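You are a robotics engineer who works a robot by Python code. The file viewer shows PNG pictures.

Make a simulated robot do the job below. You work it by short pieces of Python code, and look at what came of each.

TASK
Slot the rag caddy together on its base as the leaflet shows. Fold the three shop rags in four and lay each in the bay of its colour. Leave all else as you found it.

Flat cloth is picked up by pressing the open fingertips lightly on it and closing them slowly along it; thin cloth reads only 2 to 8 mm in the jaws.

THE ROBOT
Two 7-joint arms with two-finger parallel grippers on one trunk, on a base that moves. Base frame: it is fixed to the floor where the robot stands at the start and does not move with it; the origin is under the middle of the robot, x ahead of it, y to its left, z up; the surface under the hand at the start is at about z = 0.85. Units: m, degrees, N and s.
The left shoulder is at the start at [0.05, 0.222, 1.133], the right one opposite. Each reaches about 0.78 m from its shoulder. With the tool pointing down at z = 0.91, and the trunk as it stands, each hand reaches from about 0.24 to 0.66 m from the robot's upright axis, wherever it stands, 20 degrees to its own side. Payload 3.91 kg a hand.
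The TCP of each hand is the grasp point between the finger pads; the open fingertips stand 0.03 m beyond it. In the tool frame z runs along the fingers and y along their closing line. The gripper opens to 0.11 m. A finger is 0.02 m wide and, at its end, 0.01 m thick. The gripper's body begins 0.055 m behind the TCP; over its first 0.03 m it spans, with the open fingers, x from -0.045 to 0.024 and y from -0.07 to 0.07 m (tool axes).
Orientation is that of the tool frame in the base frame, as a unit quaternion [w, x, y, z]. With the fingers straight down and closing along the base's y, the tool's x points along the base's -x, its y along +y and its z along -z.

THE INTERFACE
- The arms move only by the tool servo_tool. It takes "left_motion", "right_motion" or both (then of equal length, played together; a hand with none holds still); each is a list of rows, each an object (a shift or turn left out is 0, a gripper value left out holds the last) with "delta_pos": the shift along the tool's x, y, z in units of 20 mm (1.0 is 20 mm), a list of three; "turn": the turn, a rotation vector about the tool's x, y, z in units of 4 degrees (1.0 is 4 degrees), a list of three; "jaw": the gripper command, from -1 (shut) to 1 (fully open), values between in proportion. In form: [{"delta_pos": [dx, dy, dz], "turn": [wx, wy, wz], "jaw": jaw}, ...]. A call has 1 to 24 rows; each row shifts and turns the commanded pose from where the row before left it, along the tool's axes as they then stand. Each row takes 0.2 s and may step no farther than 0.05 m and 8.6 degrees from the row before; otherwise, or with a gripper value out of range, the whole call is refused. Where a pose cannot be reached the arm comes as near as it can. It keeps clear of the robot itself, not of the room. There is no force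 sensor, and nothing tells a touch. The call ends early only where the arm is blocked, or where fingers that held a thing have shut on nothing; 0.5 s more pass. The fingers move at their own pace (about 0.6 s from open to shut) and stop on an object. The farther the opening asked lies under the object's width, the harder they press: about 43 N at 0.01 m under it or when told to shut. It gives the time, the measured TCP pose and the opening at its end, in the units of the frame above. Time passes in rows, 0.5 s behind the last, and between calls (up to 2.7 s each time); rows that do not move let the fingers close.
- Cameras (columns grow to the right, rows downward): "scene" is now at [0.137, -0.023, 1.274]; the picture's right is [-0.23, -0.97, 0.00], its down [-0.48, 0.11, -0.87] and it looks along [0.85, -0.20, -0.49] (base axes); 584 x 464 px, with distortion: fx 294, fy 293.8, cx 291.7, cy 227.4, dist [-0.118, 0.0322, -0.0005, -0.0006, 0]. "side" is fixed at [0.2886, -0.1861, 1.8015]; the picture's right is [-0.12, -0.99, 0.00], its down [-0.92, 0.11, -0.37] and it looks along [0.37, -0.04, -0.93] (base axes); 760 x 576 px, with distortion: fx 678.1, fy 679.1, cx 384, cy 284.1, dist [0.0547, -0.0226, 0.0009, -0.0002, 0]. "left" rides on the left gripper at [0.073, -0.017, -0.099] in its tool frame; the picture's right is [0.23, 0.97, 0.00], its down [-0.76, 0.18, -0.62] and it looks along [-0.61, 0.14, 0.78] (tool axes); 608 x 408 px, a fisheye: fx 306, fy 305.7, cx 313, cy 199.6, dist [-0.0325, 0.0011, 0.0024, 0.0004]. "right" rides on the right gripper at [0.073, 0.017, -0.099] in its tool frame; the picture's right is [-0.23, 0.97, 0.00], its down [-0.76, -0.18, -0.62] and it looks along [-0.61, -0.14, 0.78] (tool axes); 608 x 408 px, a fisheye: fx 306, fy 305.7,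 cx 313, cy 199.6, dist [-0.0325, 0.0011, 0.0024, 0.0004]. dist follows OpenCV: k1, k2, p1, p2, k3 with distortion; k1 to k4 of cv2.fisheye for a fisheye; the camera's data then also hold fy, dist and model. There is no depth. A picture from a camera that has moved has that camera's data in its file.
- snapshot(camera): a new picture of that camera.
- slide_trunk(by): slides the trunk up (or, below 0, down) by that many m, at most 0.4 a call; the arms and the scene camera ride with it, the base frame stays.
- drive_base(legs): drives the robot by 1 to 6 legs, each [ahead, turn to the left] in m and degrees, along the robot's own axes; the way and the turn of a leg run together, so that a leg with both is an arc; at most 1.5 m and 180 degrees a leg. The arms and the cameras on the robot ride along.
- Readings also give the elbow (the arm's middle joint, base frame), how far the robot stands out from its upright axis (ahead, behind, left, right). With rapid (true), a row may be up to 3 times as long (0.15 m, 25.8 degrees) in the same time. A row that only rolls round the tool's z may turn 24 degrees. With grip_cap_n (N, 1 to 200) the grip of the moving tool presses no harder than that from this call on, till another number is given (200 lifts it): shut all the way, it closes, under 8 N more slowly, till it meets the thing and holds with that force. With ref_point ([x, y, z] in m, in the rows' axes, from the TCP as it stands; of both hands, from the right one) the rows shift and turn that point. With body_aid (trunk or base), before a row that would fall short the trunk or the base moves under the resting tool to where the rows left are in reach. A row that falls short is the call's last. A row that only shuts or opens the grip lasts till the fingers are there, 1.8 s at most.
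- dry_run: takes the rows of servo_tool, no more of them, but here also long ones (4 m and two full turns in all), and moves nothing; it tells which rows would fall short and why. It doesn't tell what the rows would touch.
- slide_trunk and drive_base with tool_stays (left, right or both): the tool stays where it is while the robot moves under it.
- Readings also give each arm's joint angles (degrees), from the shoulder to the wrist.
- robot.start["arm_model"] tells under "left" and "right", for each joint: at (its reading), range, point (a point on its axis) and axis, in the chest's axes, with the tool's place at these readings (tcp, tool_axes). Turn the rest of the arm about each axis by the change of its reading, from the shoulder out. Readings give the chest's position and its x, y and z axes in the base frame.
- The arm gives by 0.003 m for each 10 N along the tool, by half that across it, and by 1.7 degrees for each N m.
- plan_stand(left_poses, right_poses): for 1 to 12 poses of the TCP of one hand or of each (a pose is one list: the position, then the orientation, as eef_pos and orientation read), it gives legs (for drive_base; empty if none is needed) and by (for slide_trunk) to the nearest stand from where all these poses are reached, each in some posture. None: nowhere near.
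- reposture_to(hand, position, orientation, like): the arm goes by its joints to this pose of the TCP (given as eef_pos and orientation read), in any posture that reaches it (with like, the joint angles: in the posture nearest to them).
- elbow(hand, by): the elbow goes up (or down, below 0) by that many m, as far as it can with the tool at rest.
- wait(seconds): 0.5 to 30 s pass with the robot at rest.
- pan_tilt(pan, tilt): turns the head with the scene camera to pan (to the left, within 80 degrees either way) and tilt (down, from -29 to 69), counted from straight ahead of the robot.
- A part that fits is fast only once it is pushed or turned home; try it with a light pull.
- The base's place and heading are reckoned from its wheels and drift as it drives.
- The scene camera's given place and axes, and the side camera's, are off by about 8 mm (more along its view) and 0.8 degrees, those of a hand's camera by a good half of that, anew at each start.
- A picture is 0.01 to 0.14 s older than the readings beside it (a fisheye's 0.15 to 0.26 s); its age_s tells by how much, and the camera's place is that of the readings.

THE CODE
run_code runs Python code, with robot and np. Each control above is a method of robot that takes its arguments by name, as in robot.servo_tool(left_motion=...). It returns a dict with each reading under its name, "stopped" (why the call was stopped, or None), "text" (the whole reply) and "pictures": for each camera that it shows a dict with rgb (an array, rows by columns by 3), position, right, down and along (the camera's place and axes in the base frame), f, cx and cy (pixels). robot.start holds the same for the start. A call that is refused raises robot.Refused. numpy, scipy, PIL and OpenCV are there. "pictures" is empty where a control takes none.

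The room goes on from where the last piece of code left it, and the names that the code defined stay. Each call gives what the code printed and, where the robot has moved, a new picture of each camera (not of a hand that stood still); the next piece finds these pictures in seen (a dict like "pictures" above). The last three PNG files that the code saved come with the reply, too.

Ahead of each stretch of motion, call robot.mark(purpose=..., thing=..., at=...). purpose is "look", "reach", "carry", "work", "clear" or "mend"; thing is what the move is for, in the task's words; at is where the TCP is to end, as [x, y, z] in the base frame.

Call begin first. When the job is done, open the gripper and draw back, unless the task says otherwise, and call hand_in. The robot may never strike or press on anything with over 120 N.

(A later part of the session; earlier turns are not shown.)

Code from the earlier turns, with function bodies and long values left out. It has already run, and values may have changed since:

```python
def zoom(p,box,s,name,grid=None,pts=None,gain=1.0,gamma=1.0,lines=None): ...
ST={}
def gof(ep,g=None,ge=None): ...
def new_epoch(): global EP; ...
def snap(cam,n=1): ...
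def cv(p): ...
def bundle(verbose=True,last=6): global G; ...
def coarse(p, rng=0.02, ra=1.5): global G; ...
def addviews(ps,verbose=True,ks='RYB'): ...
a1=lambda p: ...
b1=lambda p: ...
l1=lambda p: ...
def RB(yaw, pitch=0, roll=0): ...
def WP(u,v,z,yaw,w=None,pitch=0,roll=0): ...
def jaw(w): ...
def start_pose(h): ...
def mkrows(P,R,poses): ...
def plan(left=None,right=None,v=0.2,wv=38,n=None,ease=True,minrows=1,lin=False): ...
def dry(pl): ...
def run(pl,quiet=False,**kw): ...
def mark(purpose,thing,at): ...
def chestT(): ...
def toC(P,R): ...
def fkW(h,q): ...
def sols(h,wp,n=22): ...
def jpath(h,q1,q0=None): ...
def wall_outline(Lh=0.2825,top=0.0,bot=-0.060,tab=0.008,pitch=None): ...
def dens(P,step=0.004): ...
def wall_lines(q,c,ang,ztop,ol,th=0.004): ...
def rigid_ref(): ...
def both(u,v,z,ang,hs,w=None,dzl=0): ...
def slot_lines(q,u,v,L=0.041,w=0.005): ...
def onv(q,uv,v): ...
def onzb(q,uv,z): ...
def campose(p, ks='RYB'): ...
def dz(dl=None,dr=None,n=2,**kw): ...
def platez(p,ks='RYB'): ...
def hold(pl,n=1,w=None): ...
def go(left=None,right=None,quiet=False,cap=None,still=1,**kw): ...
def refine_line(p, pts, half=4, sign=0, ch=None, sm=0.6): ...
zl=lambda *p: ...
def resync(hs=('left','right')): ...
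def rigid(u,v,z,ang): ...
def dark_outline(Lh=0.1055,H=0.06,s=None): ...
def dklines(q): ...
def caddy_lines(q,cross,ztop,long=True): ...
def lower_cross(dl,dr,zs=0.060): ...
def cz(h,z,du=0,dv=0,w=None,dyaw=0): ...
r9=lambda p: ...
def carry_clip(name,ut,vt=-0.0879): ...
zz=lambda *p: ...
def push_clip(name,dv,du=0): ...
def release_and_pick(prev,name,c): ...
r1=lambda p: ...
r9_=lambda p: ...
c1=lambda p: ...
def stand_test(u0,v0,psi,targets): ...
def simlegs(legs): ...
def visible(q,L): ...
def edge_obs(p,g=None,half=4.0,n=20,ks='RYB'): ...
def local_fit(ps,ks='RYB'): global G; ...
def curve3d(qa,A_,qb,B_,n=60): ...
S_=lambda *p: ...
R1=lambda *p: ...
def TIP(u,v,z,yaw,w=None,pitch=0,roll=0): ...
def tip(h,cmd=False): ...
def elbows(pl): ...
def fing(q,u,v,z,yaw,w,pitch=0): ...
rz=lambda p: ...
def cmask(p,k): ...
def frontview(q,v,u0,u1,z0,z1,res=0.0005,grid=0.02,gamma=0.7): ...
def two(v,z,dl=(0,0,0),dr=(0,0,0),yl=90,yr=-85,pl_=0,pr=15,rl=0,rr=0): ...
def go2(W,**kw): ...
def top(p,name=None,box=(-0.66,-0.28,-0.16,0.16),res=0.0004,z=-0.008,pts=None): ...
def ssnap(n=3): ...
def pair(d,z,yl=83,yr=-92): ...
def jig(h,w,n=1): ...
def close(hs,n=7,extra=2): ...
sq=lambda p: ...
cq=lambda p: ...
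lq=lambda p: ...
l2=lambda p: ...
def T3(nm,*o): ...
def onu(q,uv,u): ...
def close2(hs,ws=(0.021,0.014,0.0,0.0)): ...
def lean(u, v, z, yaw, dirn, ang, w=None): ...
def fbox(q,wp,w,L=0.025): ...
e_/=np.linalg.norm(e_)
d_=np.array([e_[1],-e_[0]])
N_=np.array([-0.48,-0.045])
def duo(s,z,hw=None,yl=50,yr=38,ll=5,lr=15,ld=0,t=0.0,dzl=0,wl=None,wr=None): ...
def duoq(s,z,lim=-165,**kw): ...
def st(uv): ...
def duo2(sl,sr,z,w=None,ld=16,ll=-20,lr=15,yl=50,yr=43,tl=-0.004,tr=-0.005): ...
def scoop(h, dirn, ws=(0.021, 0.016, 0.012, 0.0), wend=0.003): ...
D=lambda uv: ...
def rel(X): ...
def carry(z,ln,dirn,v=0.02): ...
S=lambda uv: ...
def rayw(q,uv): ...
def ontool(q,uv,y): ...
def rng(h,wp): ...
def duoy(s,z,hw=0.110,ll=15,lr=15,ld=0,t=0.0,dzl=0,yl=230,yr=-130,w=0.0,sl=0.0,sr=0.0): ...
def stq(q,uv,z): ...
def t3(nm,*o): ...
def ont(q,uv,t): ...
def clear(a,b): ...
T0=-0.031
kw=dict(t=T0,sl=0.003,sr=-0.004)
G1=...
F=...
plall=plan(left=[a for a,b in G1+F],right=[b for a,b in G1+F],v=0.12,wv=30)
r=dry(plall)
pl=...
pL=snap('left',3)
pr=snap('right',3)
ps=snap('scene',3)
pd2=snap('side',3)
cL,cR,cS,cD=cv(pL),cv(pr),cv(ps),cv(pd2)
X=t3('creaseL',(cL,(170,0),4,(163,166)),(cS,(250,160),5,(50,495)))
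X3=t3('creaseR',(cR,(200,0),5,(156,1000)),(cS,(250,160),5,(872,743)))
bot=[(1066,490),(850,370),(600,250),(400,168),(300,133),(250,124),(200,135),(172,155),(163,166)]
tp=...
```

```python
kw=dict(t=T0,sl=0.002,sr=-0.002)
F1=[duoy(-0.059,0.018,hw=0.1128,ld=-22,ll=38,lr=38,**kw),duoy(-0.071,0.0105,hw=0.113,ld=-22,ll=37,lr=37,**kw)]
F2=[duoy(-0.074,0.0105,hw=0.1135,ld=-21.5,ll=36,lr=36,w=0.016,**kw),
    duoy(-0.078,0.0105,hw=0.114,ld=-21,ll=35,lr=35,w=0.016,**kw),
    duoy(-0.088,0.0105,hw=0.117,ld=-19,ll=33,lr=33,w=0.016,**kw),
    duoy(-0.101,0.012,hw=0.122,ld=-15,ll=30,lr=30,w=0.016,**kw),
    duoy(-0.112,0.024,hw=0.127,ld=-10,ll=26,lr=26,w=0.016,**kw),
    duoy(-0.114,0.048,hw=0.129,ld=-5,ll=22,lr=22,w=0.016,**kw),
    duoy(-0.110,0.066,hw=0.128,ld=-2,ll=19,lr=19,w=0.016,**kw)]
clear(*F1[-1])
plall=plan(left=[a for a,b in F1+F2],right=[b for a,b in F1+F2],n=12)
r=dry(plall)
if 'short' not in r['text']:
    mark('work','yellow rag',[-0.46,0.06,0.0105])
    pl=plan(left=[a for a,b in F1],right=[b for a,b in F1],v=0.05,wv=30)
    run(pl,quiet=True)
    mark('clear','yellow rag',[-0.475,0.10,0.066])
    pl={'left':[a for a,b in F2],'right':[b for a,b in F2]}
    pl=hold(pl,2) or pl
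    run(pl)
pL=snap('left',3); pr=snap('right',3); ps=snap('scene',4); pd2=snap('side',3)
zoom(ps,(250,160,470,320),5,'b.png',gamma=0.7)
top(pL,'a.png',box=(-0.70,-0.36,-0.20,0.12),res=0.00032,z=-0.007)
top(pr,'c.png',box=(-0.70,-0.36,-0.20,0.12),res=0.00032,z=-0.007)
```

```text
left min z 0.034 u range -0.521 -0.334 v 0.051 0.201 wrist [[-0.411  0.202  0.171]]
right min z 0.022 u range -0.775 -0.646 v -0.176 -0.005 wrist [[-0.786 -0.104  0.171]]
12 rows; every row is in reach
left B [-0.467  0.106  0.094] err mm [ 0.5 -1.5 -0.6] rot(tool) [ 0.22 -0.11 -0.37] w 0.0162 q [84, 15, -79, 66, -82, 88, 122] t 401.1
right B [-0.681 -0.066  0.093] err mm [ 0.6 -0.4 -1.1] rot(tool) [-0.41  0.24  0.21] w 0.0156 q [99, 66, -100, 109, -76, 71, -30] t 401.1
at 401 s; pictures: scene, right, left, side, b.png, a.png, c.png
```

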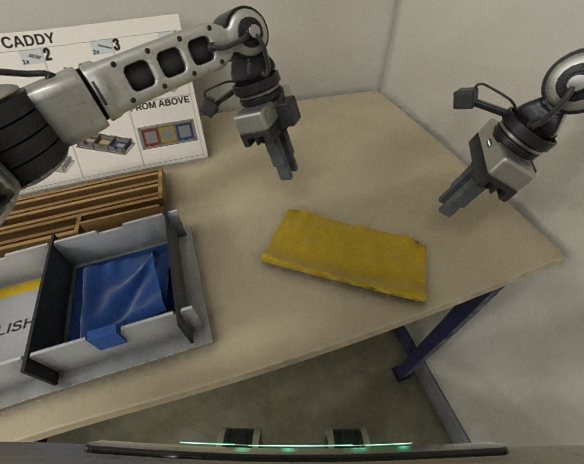

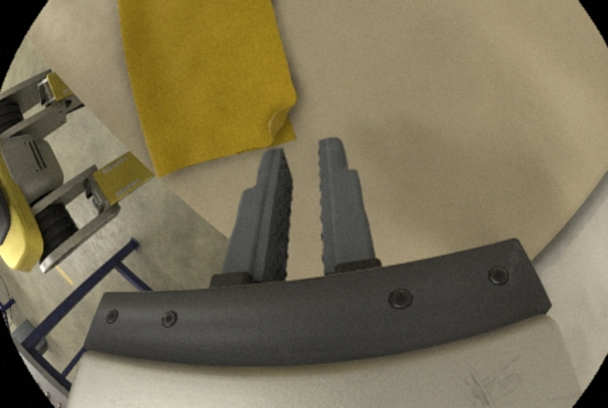

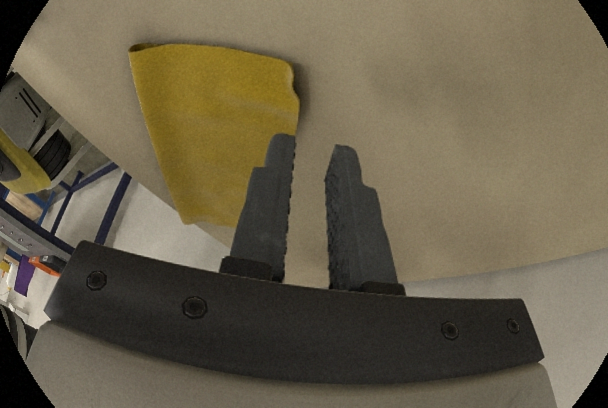

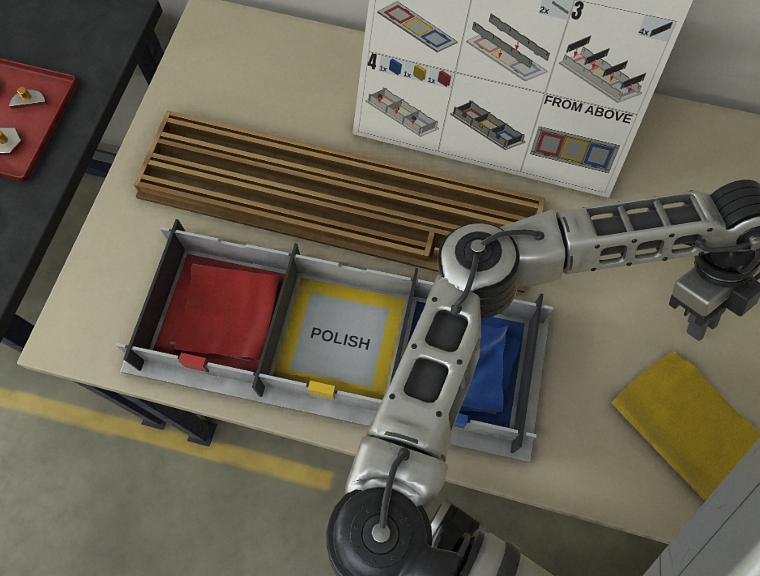

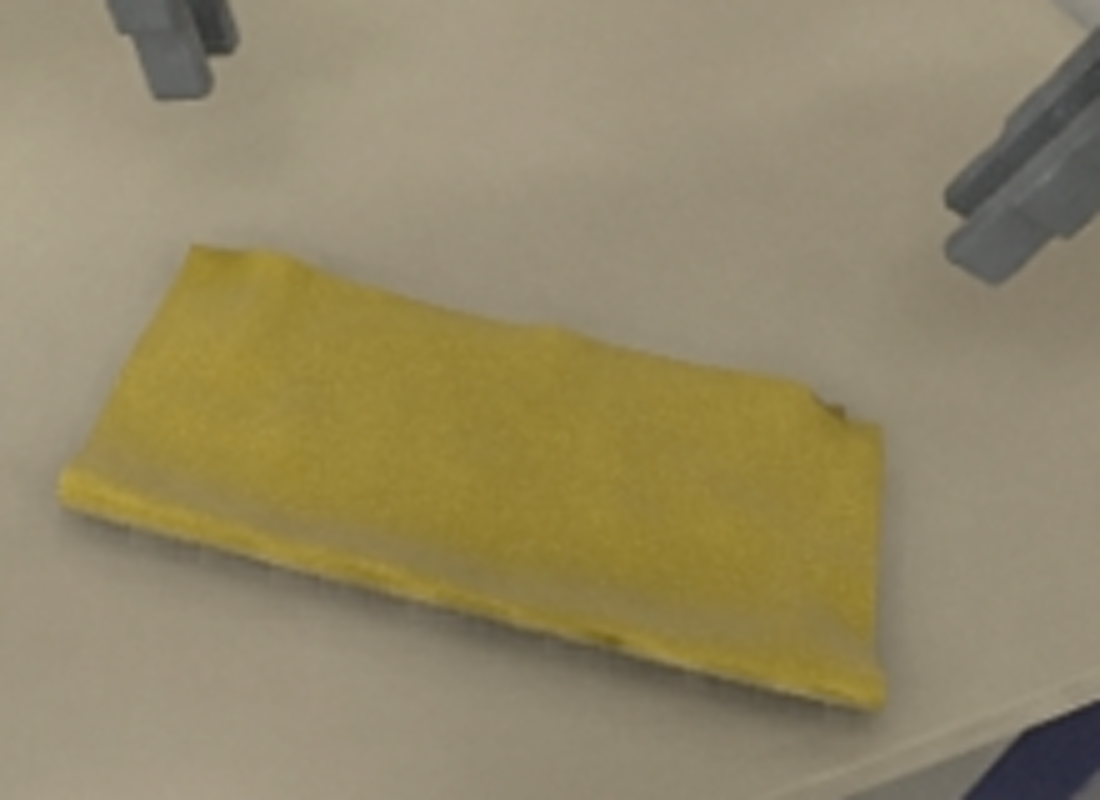

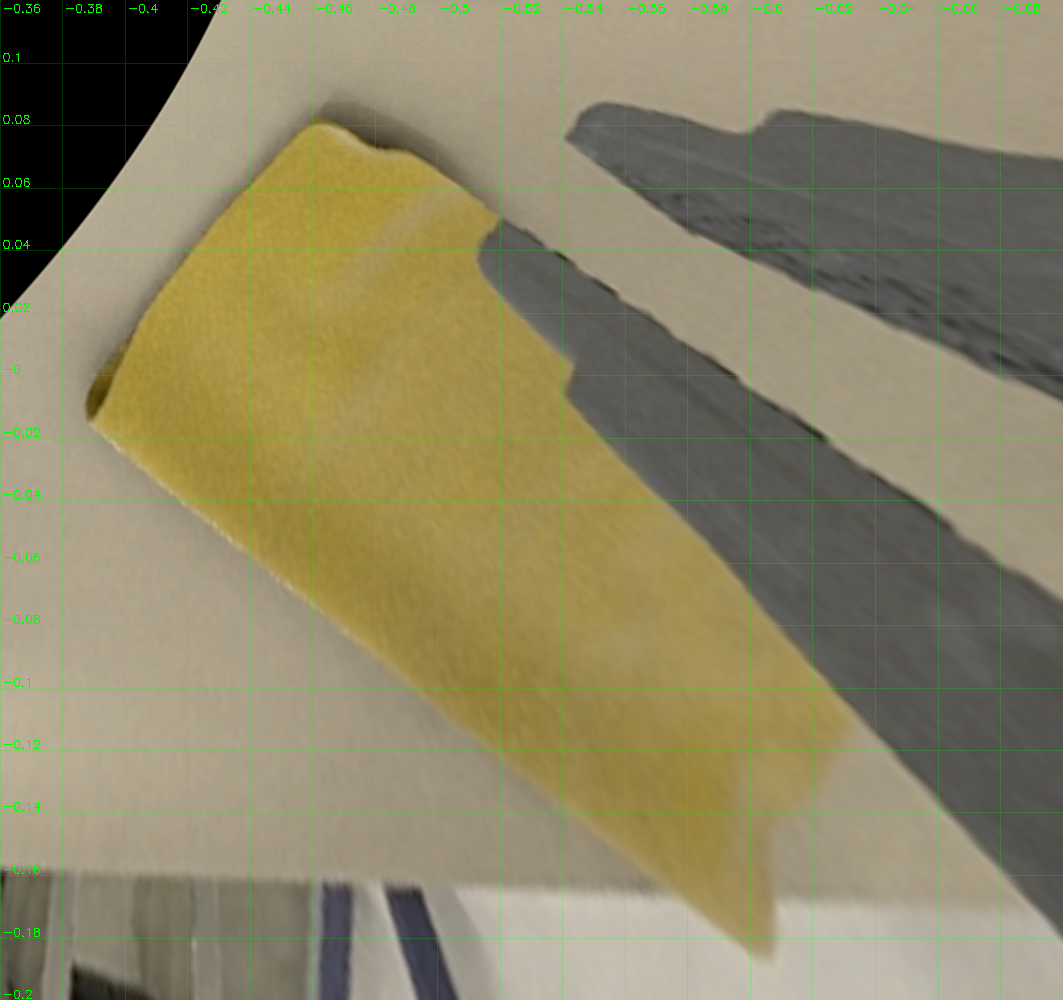

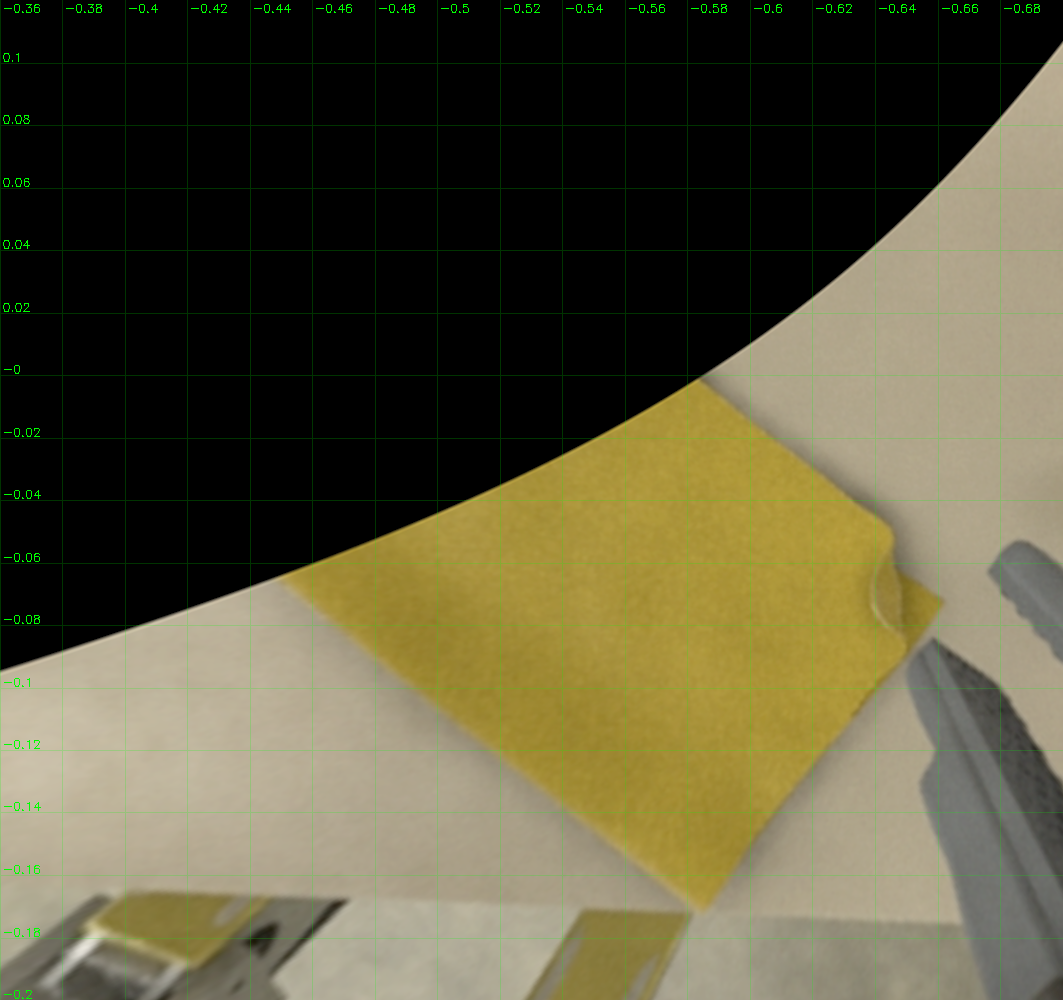

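```python
pr=snap('right',8); pL=snap('left',6); ps=snap('scene',10)
zoom(pr,(240,75,320,165),11,'a.png',gamma=0.7)
zoom(ps,(395,222,440,262),22,'b.png',gamma=0.7)
top(ps,'c.png',box=(-0.70,-0.36,-0.20,0.12),res=0.00032,z=-0.005)
```

```text
at 401 s; pictures: a.png, b.png, c.png
```

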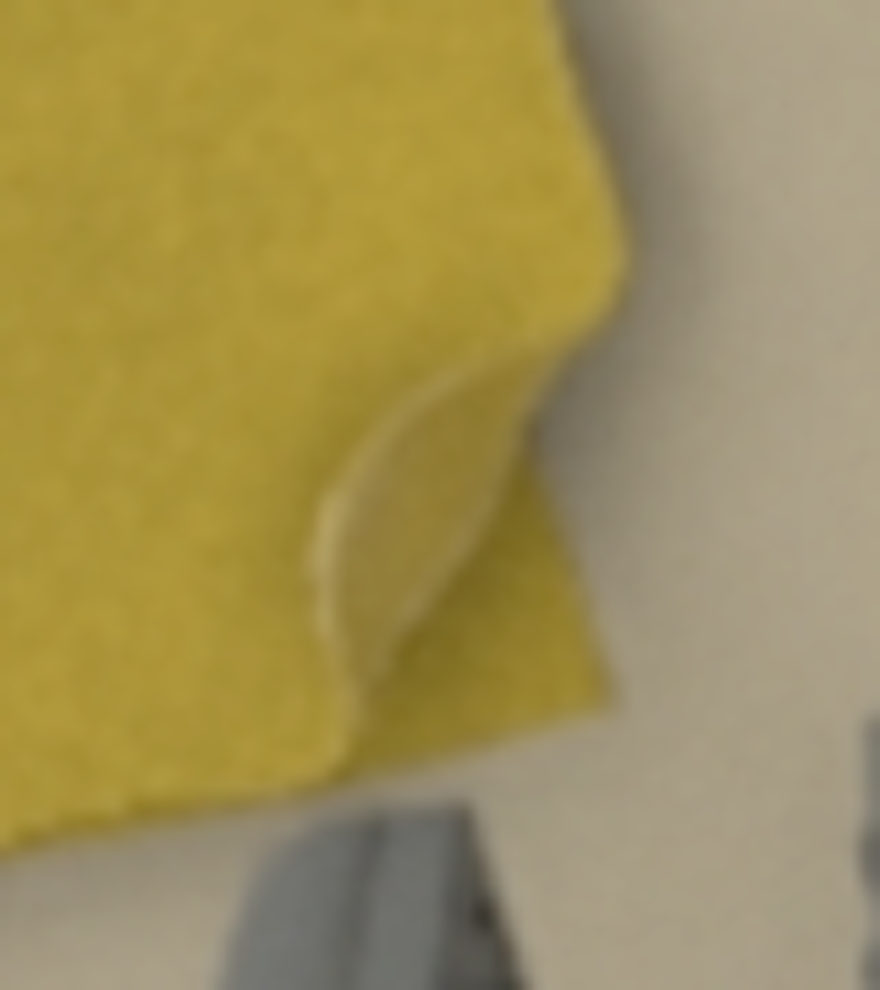

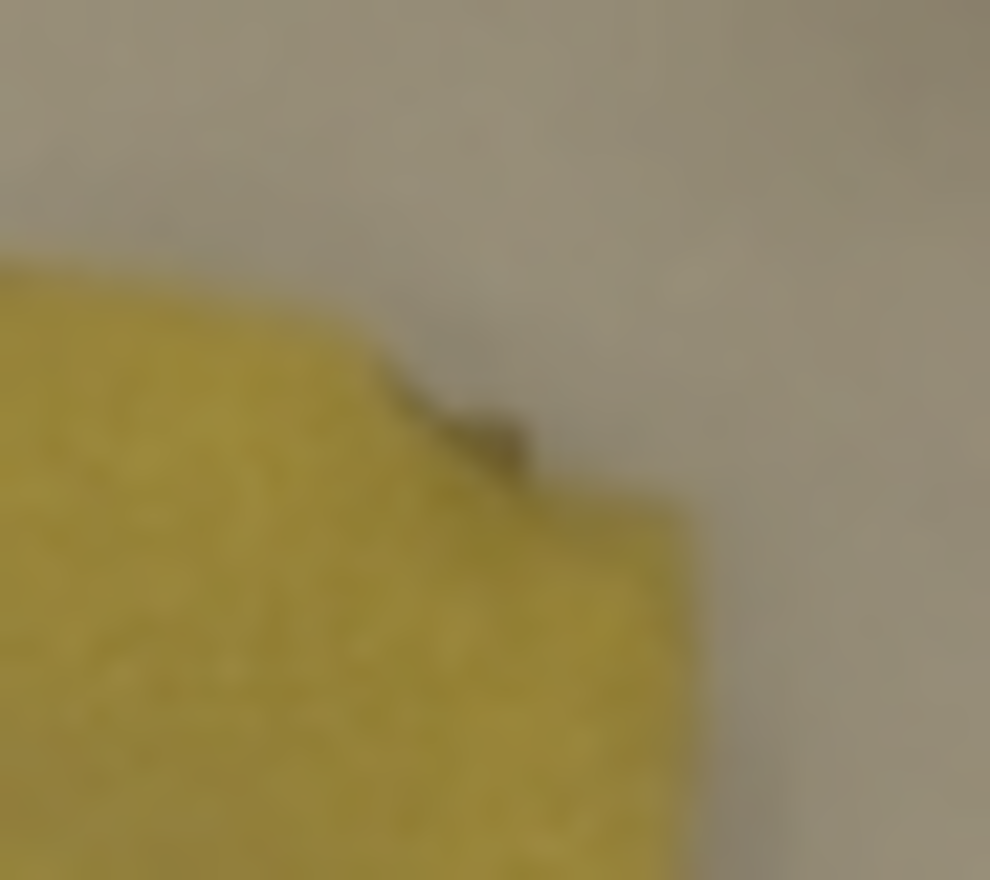

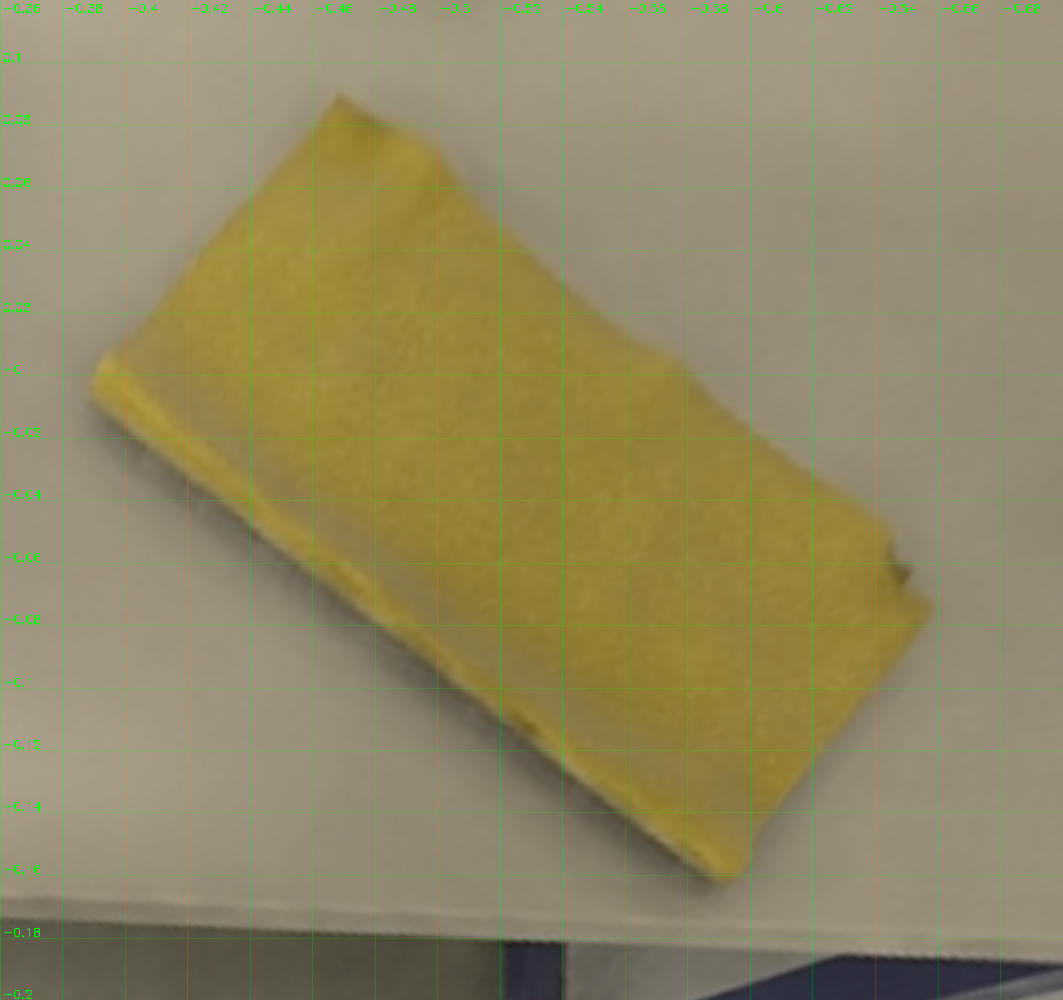

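```python
cL,cR,cS=cv(pL),cv(pr),cv(ps)
x=np.array(t3('ear',(cR,(240,75),11,(318,550)),(cS,(395,222),22,(522,420)))).ravel(); print(st(x[None,:2]),x[2])
x=np.array(t3('P1',(cR,(240,75),11,(622,708)),(cS,(395,222),22,(695,500)))).ravel(); print(st(x[None,:2]),x[2])
for nm,a in [('creaseL',((cL,(0,0),1,(129,50)),(cS,(250,160),5,(58,492)))),('creaseR',((cR,(0,0),1,(158.5,177.5)),(cS,(250,160),5,(884,705)))),('cornerL',((cL,(0,0),1,(292,64)),(cS,(250,160),5,(193,244))))]:
    x=np.array(t3(nm,*a)).ravel(); print(st(x[None,:2]),x[2])
zoom(pL,(110,20,330,240),5,'a.png',gamma=0.7)
```

```text
ear [-0.641 -0.071  0.009] [[-0.1, -2.1], [0.9, 0.3]]
[[-0.083 -0.141]] 0.009522020379494123
P1 [-0.662 -0.072 -0.008] [[-0.0, -0.1], [0.1, 0.0]]
[[-0.096 -0.158]] -0.0076574827843470805
creaseL [-0.389 -0.006  0.   ] [[0.1, 0.2], [-0.1, 0.0]]
[[0.028 0.096]] 0.0002772752072892626
creaseR [-0.589 -0.165  0.003] [[-0.0, -0.3], [0.2, 0.0]]
[[ 0.022 -0.161]] 0.0026715323845699634
cornerL [-0.464  0.085 -0.002] [[2.7, 4.8], [-1.6, 1.1]]
[[-0.089  0.095]] -0.0015980672681505936
at 401 s; pictures: a.png
```

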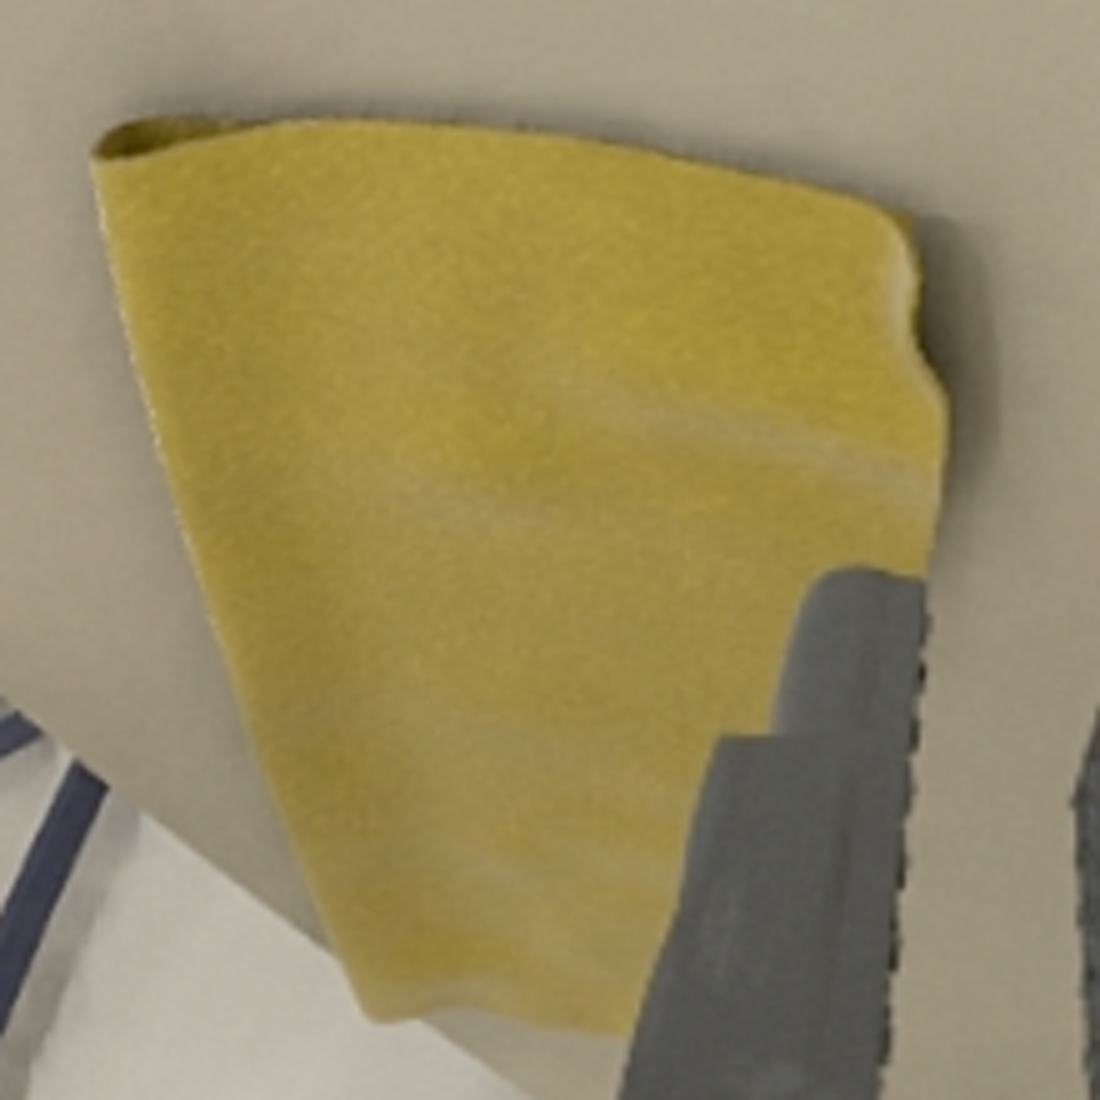

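```python
C=N_+(-0.031)*d_+(-0.0315)*e_; print(C)
Lw=[lean(-0.487,0.062,0.072,205,e_,11,0.035),lean(-0.507,0.005,0.06,170,e_,4,0.055),TIP(C[0]+0.002,C[1]+0.004,0.028,146,0.06),TIP(C[0],C[1],0.004,141.8,0.06)]
Rw=[lean(-0.684,-0.058,0.095,-130,-e_,18,0.03),lean(-0.70,-0.058,0.125,-130,-e_,16,0.045),lean(-0.708,-0.058,0.143,-130,-e_,15,0.06),lean(-0.71,-0.058,0.147,-130,-e_,15,0.06)]
pl=plan(left=Lw,right=Rw,v=0.16,wv=40)
elbows(pl)
r=dry(pl)
if 'short' not in r['text']:
    mark('reach','yellow rag',[C[0],C[1],-0.0126])
    run(pl,quiet=True)
    go(left=[TIP(C[0],C[1]+0.0008,-0.0127,141.8,0.06)],v=0.035,still=1)
print((tip('left')*1000).round(1),(tip('left',True)*1000).round(1))
pL=snap('left',3)
top(pL,'a.png',box=(-0.70,-0.36,-0.20,0.12),res=0.00032,z=-0.007)
```

```text
[-0.524 -0.041]
right elbow min u -0.823 13 / 13
13 rows; every row is in reach
left B [-0.524 -0.042  0.019] err mm [ 0.4 -1.7  2.2] rot(tool) [-0.05 -0.1  -0.09] w 0.0603 q [83, -2, -93, 82, -97, 86, 66] t 405.0
  chest tilt 0.0004 -0.0002
[-523.6  -42.3  -10.5] [-524.   -40.5  -12.7]
at 405 s; pictures: scene, right, left, side, a.png
```

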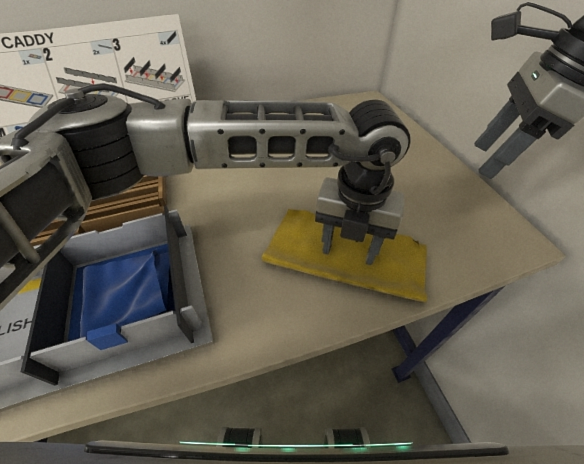

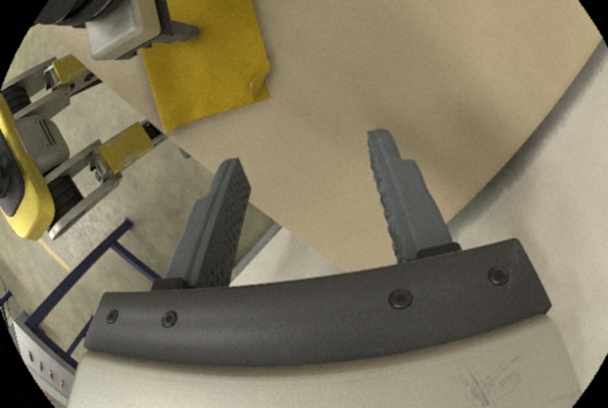

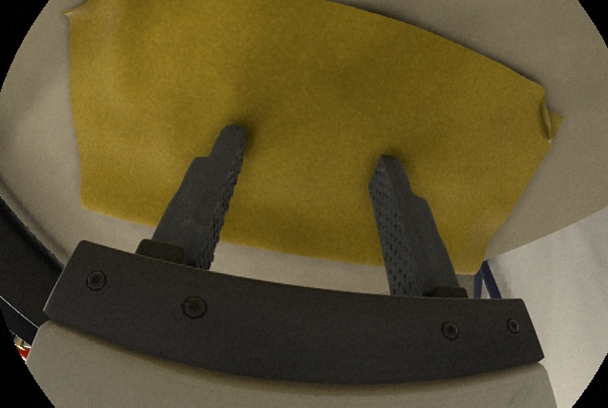

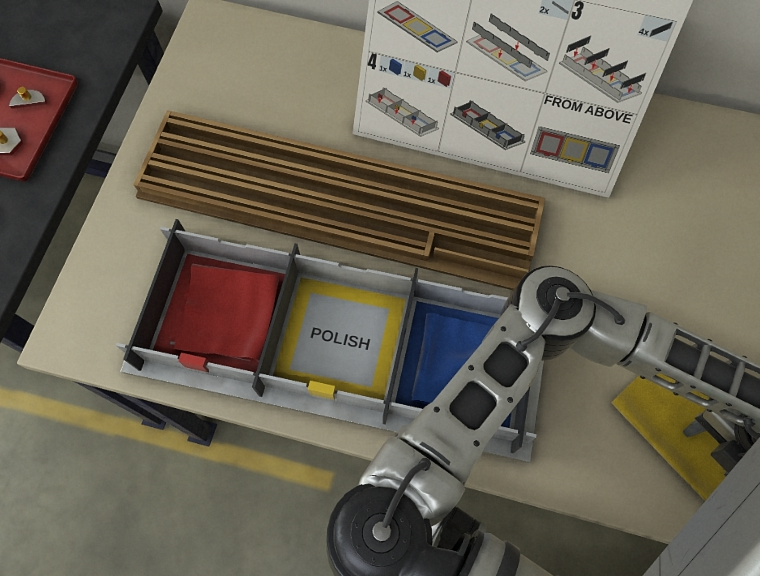

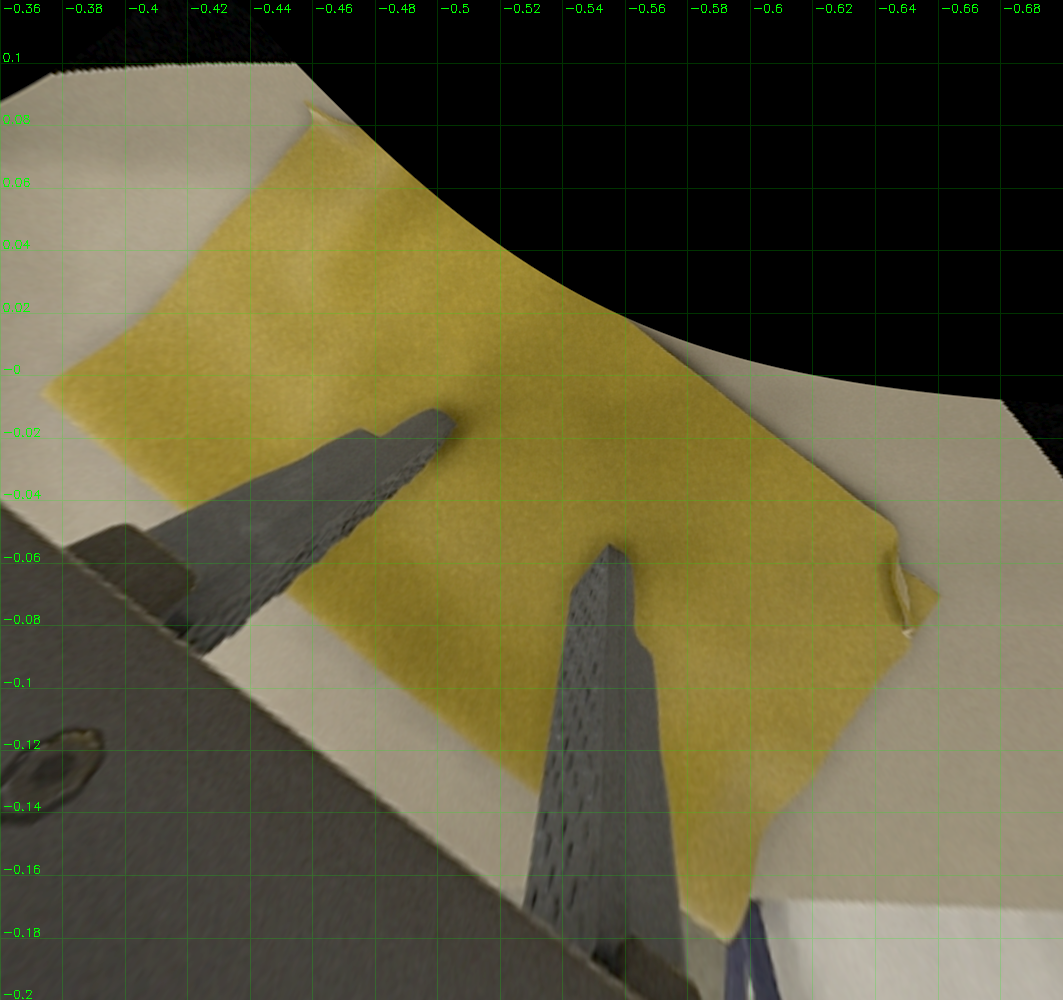

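```python
mark('work','yellow rag',[C[0],C[1],-0.0126])
close2(['left'],ws=(0.05,0.04,0.03,0.02,0.0,0.0))
print(ST['left_gripper_width'],ST['t'],(tip('left')*1000).round(1))
pL=snap('left',3); pr=snap('right',3); ps=snap('scene',4)
zoom(pL,(100,0,560,280),2.5,'a.png',gamma=0.7)
zoom(pr,(100,0,300,150),5,'b.png',gamma=0.7)
zoom(ps,(250,180,450,320),5,'c.png',gamma=0.7)
```

```text
left B [-0.524 -0.042  0.019] err mm [-0.2 -1.1  2.2] rot(tool) [-0.05 -0.1   0.01] w 0.0033 q [83, -2, -93, 82, -97, 86, 66] t 421.6
[('left', [-0.5242, -0.0416, -0.0105])] took 16.6
0.0033 421.6 [-524.2  -41.6  -10.5]
at 422 s; pictures: scene, left, side, a.png, b.png, c.png
```

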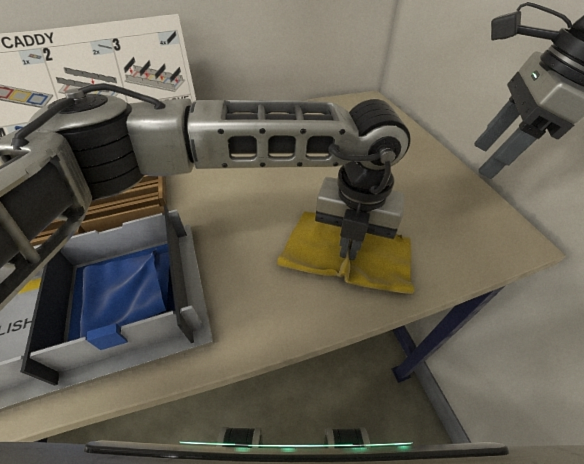

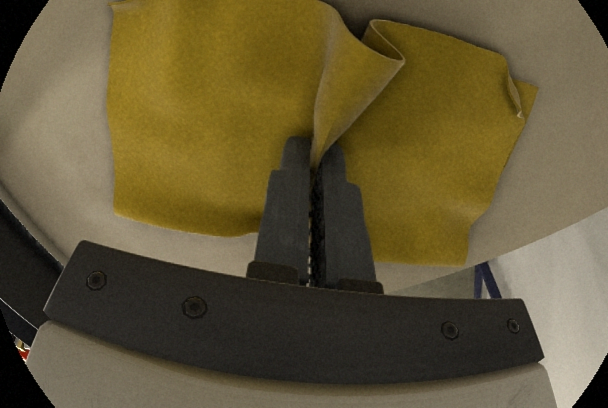

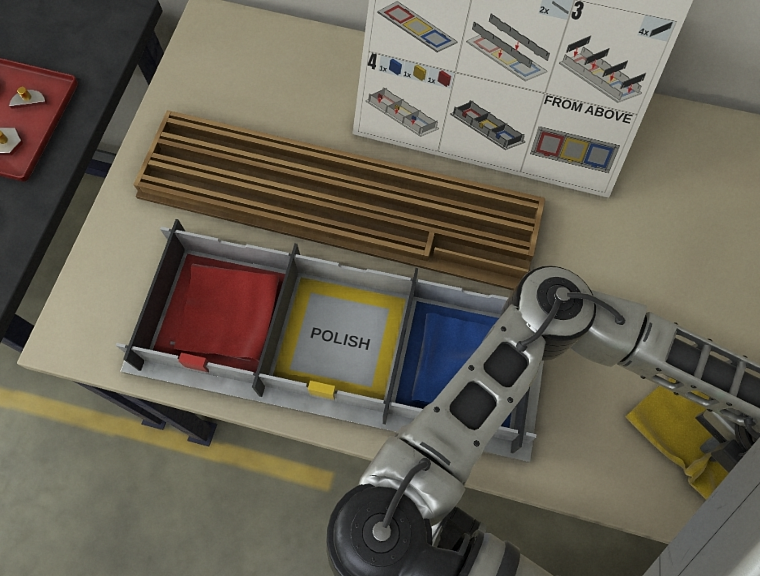

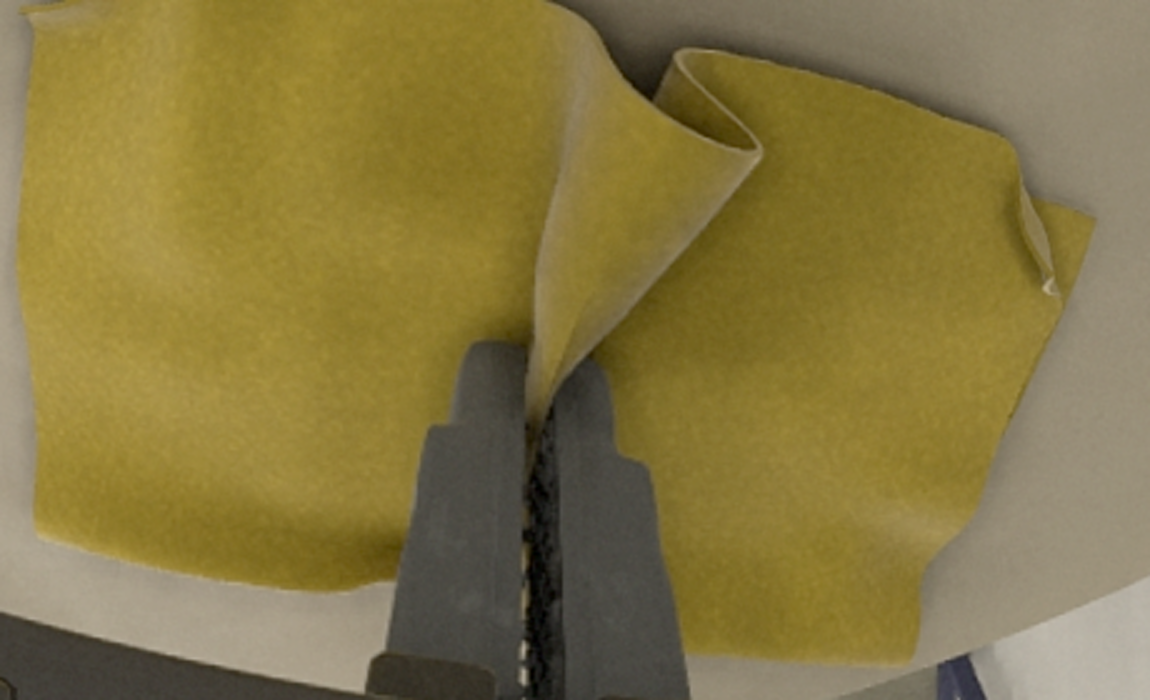

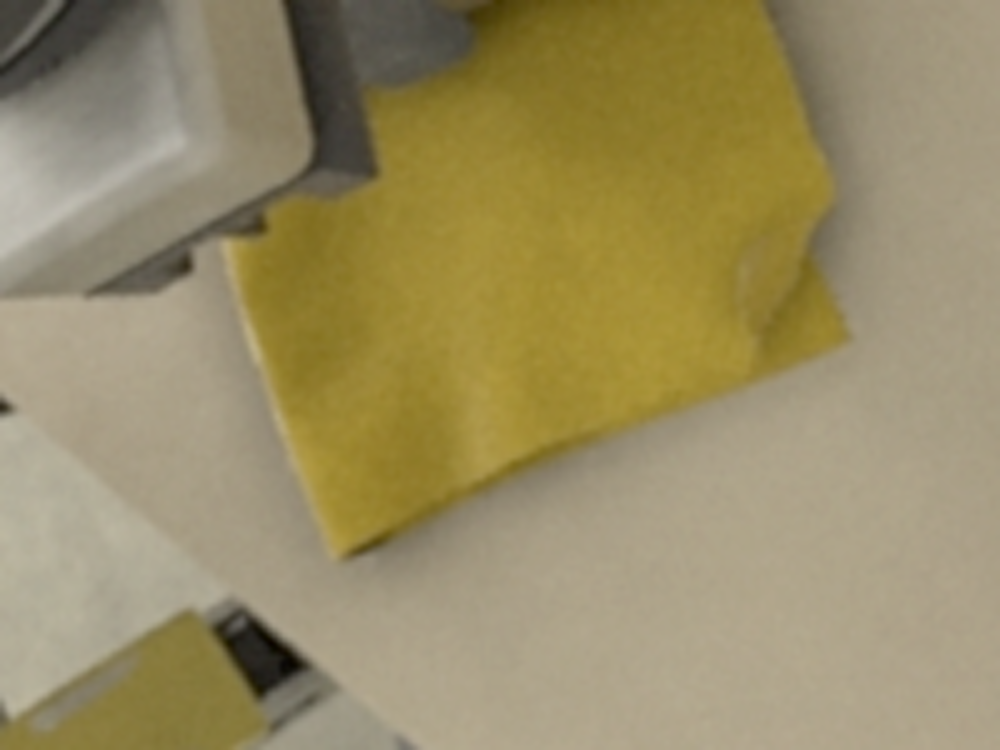

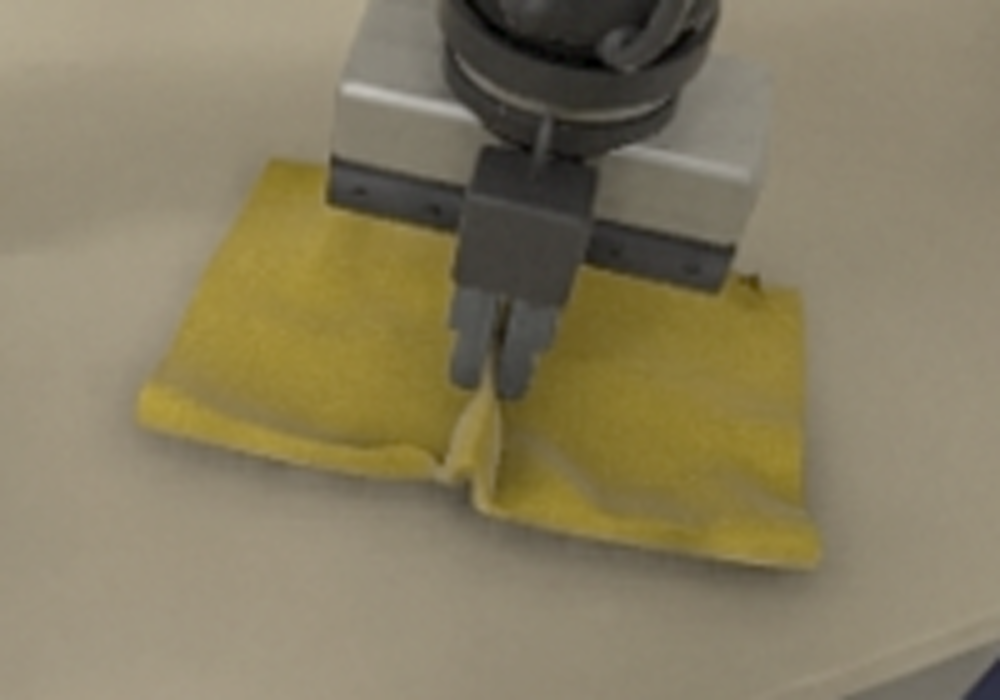

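```python
mark('work','yellow rag',[-0.50,-0.03,0.175])
go(left=[TIP(C[0],C[1],0.05,141.8,0.0),TIP(C[0],C[1],0.115,141.8,0.0),TIP(-0.508,-0.034,0.17,147,0.0)],v=0.11,still=3)
pL=snap('left',1); pr=snap('right',1); ps=snap('scene',1)
zoom(ps,(270,110,450,290),5,'c.png',gamma=0.7)
```

```text
left B [-0.509 -0.035  0.2  ] err mm [-0.6 -1.   0.3] rot(tool) [ 0.31 -0.66 -0.22] w 0.0033 q [102, 0, -81, 81, -79, 101, 70] t 424.3
  chest tilt 0.0 0.0
at 425 s; pictures: scene, left, side, c.png
```

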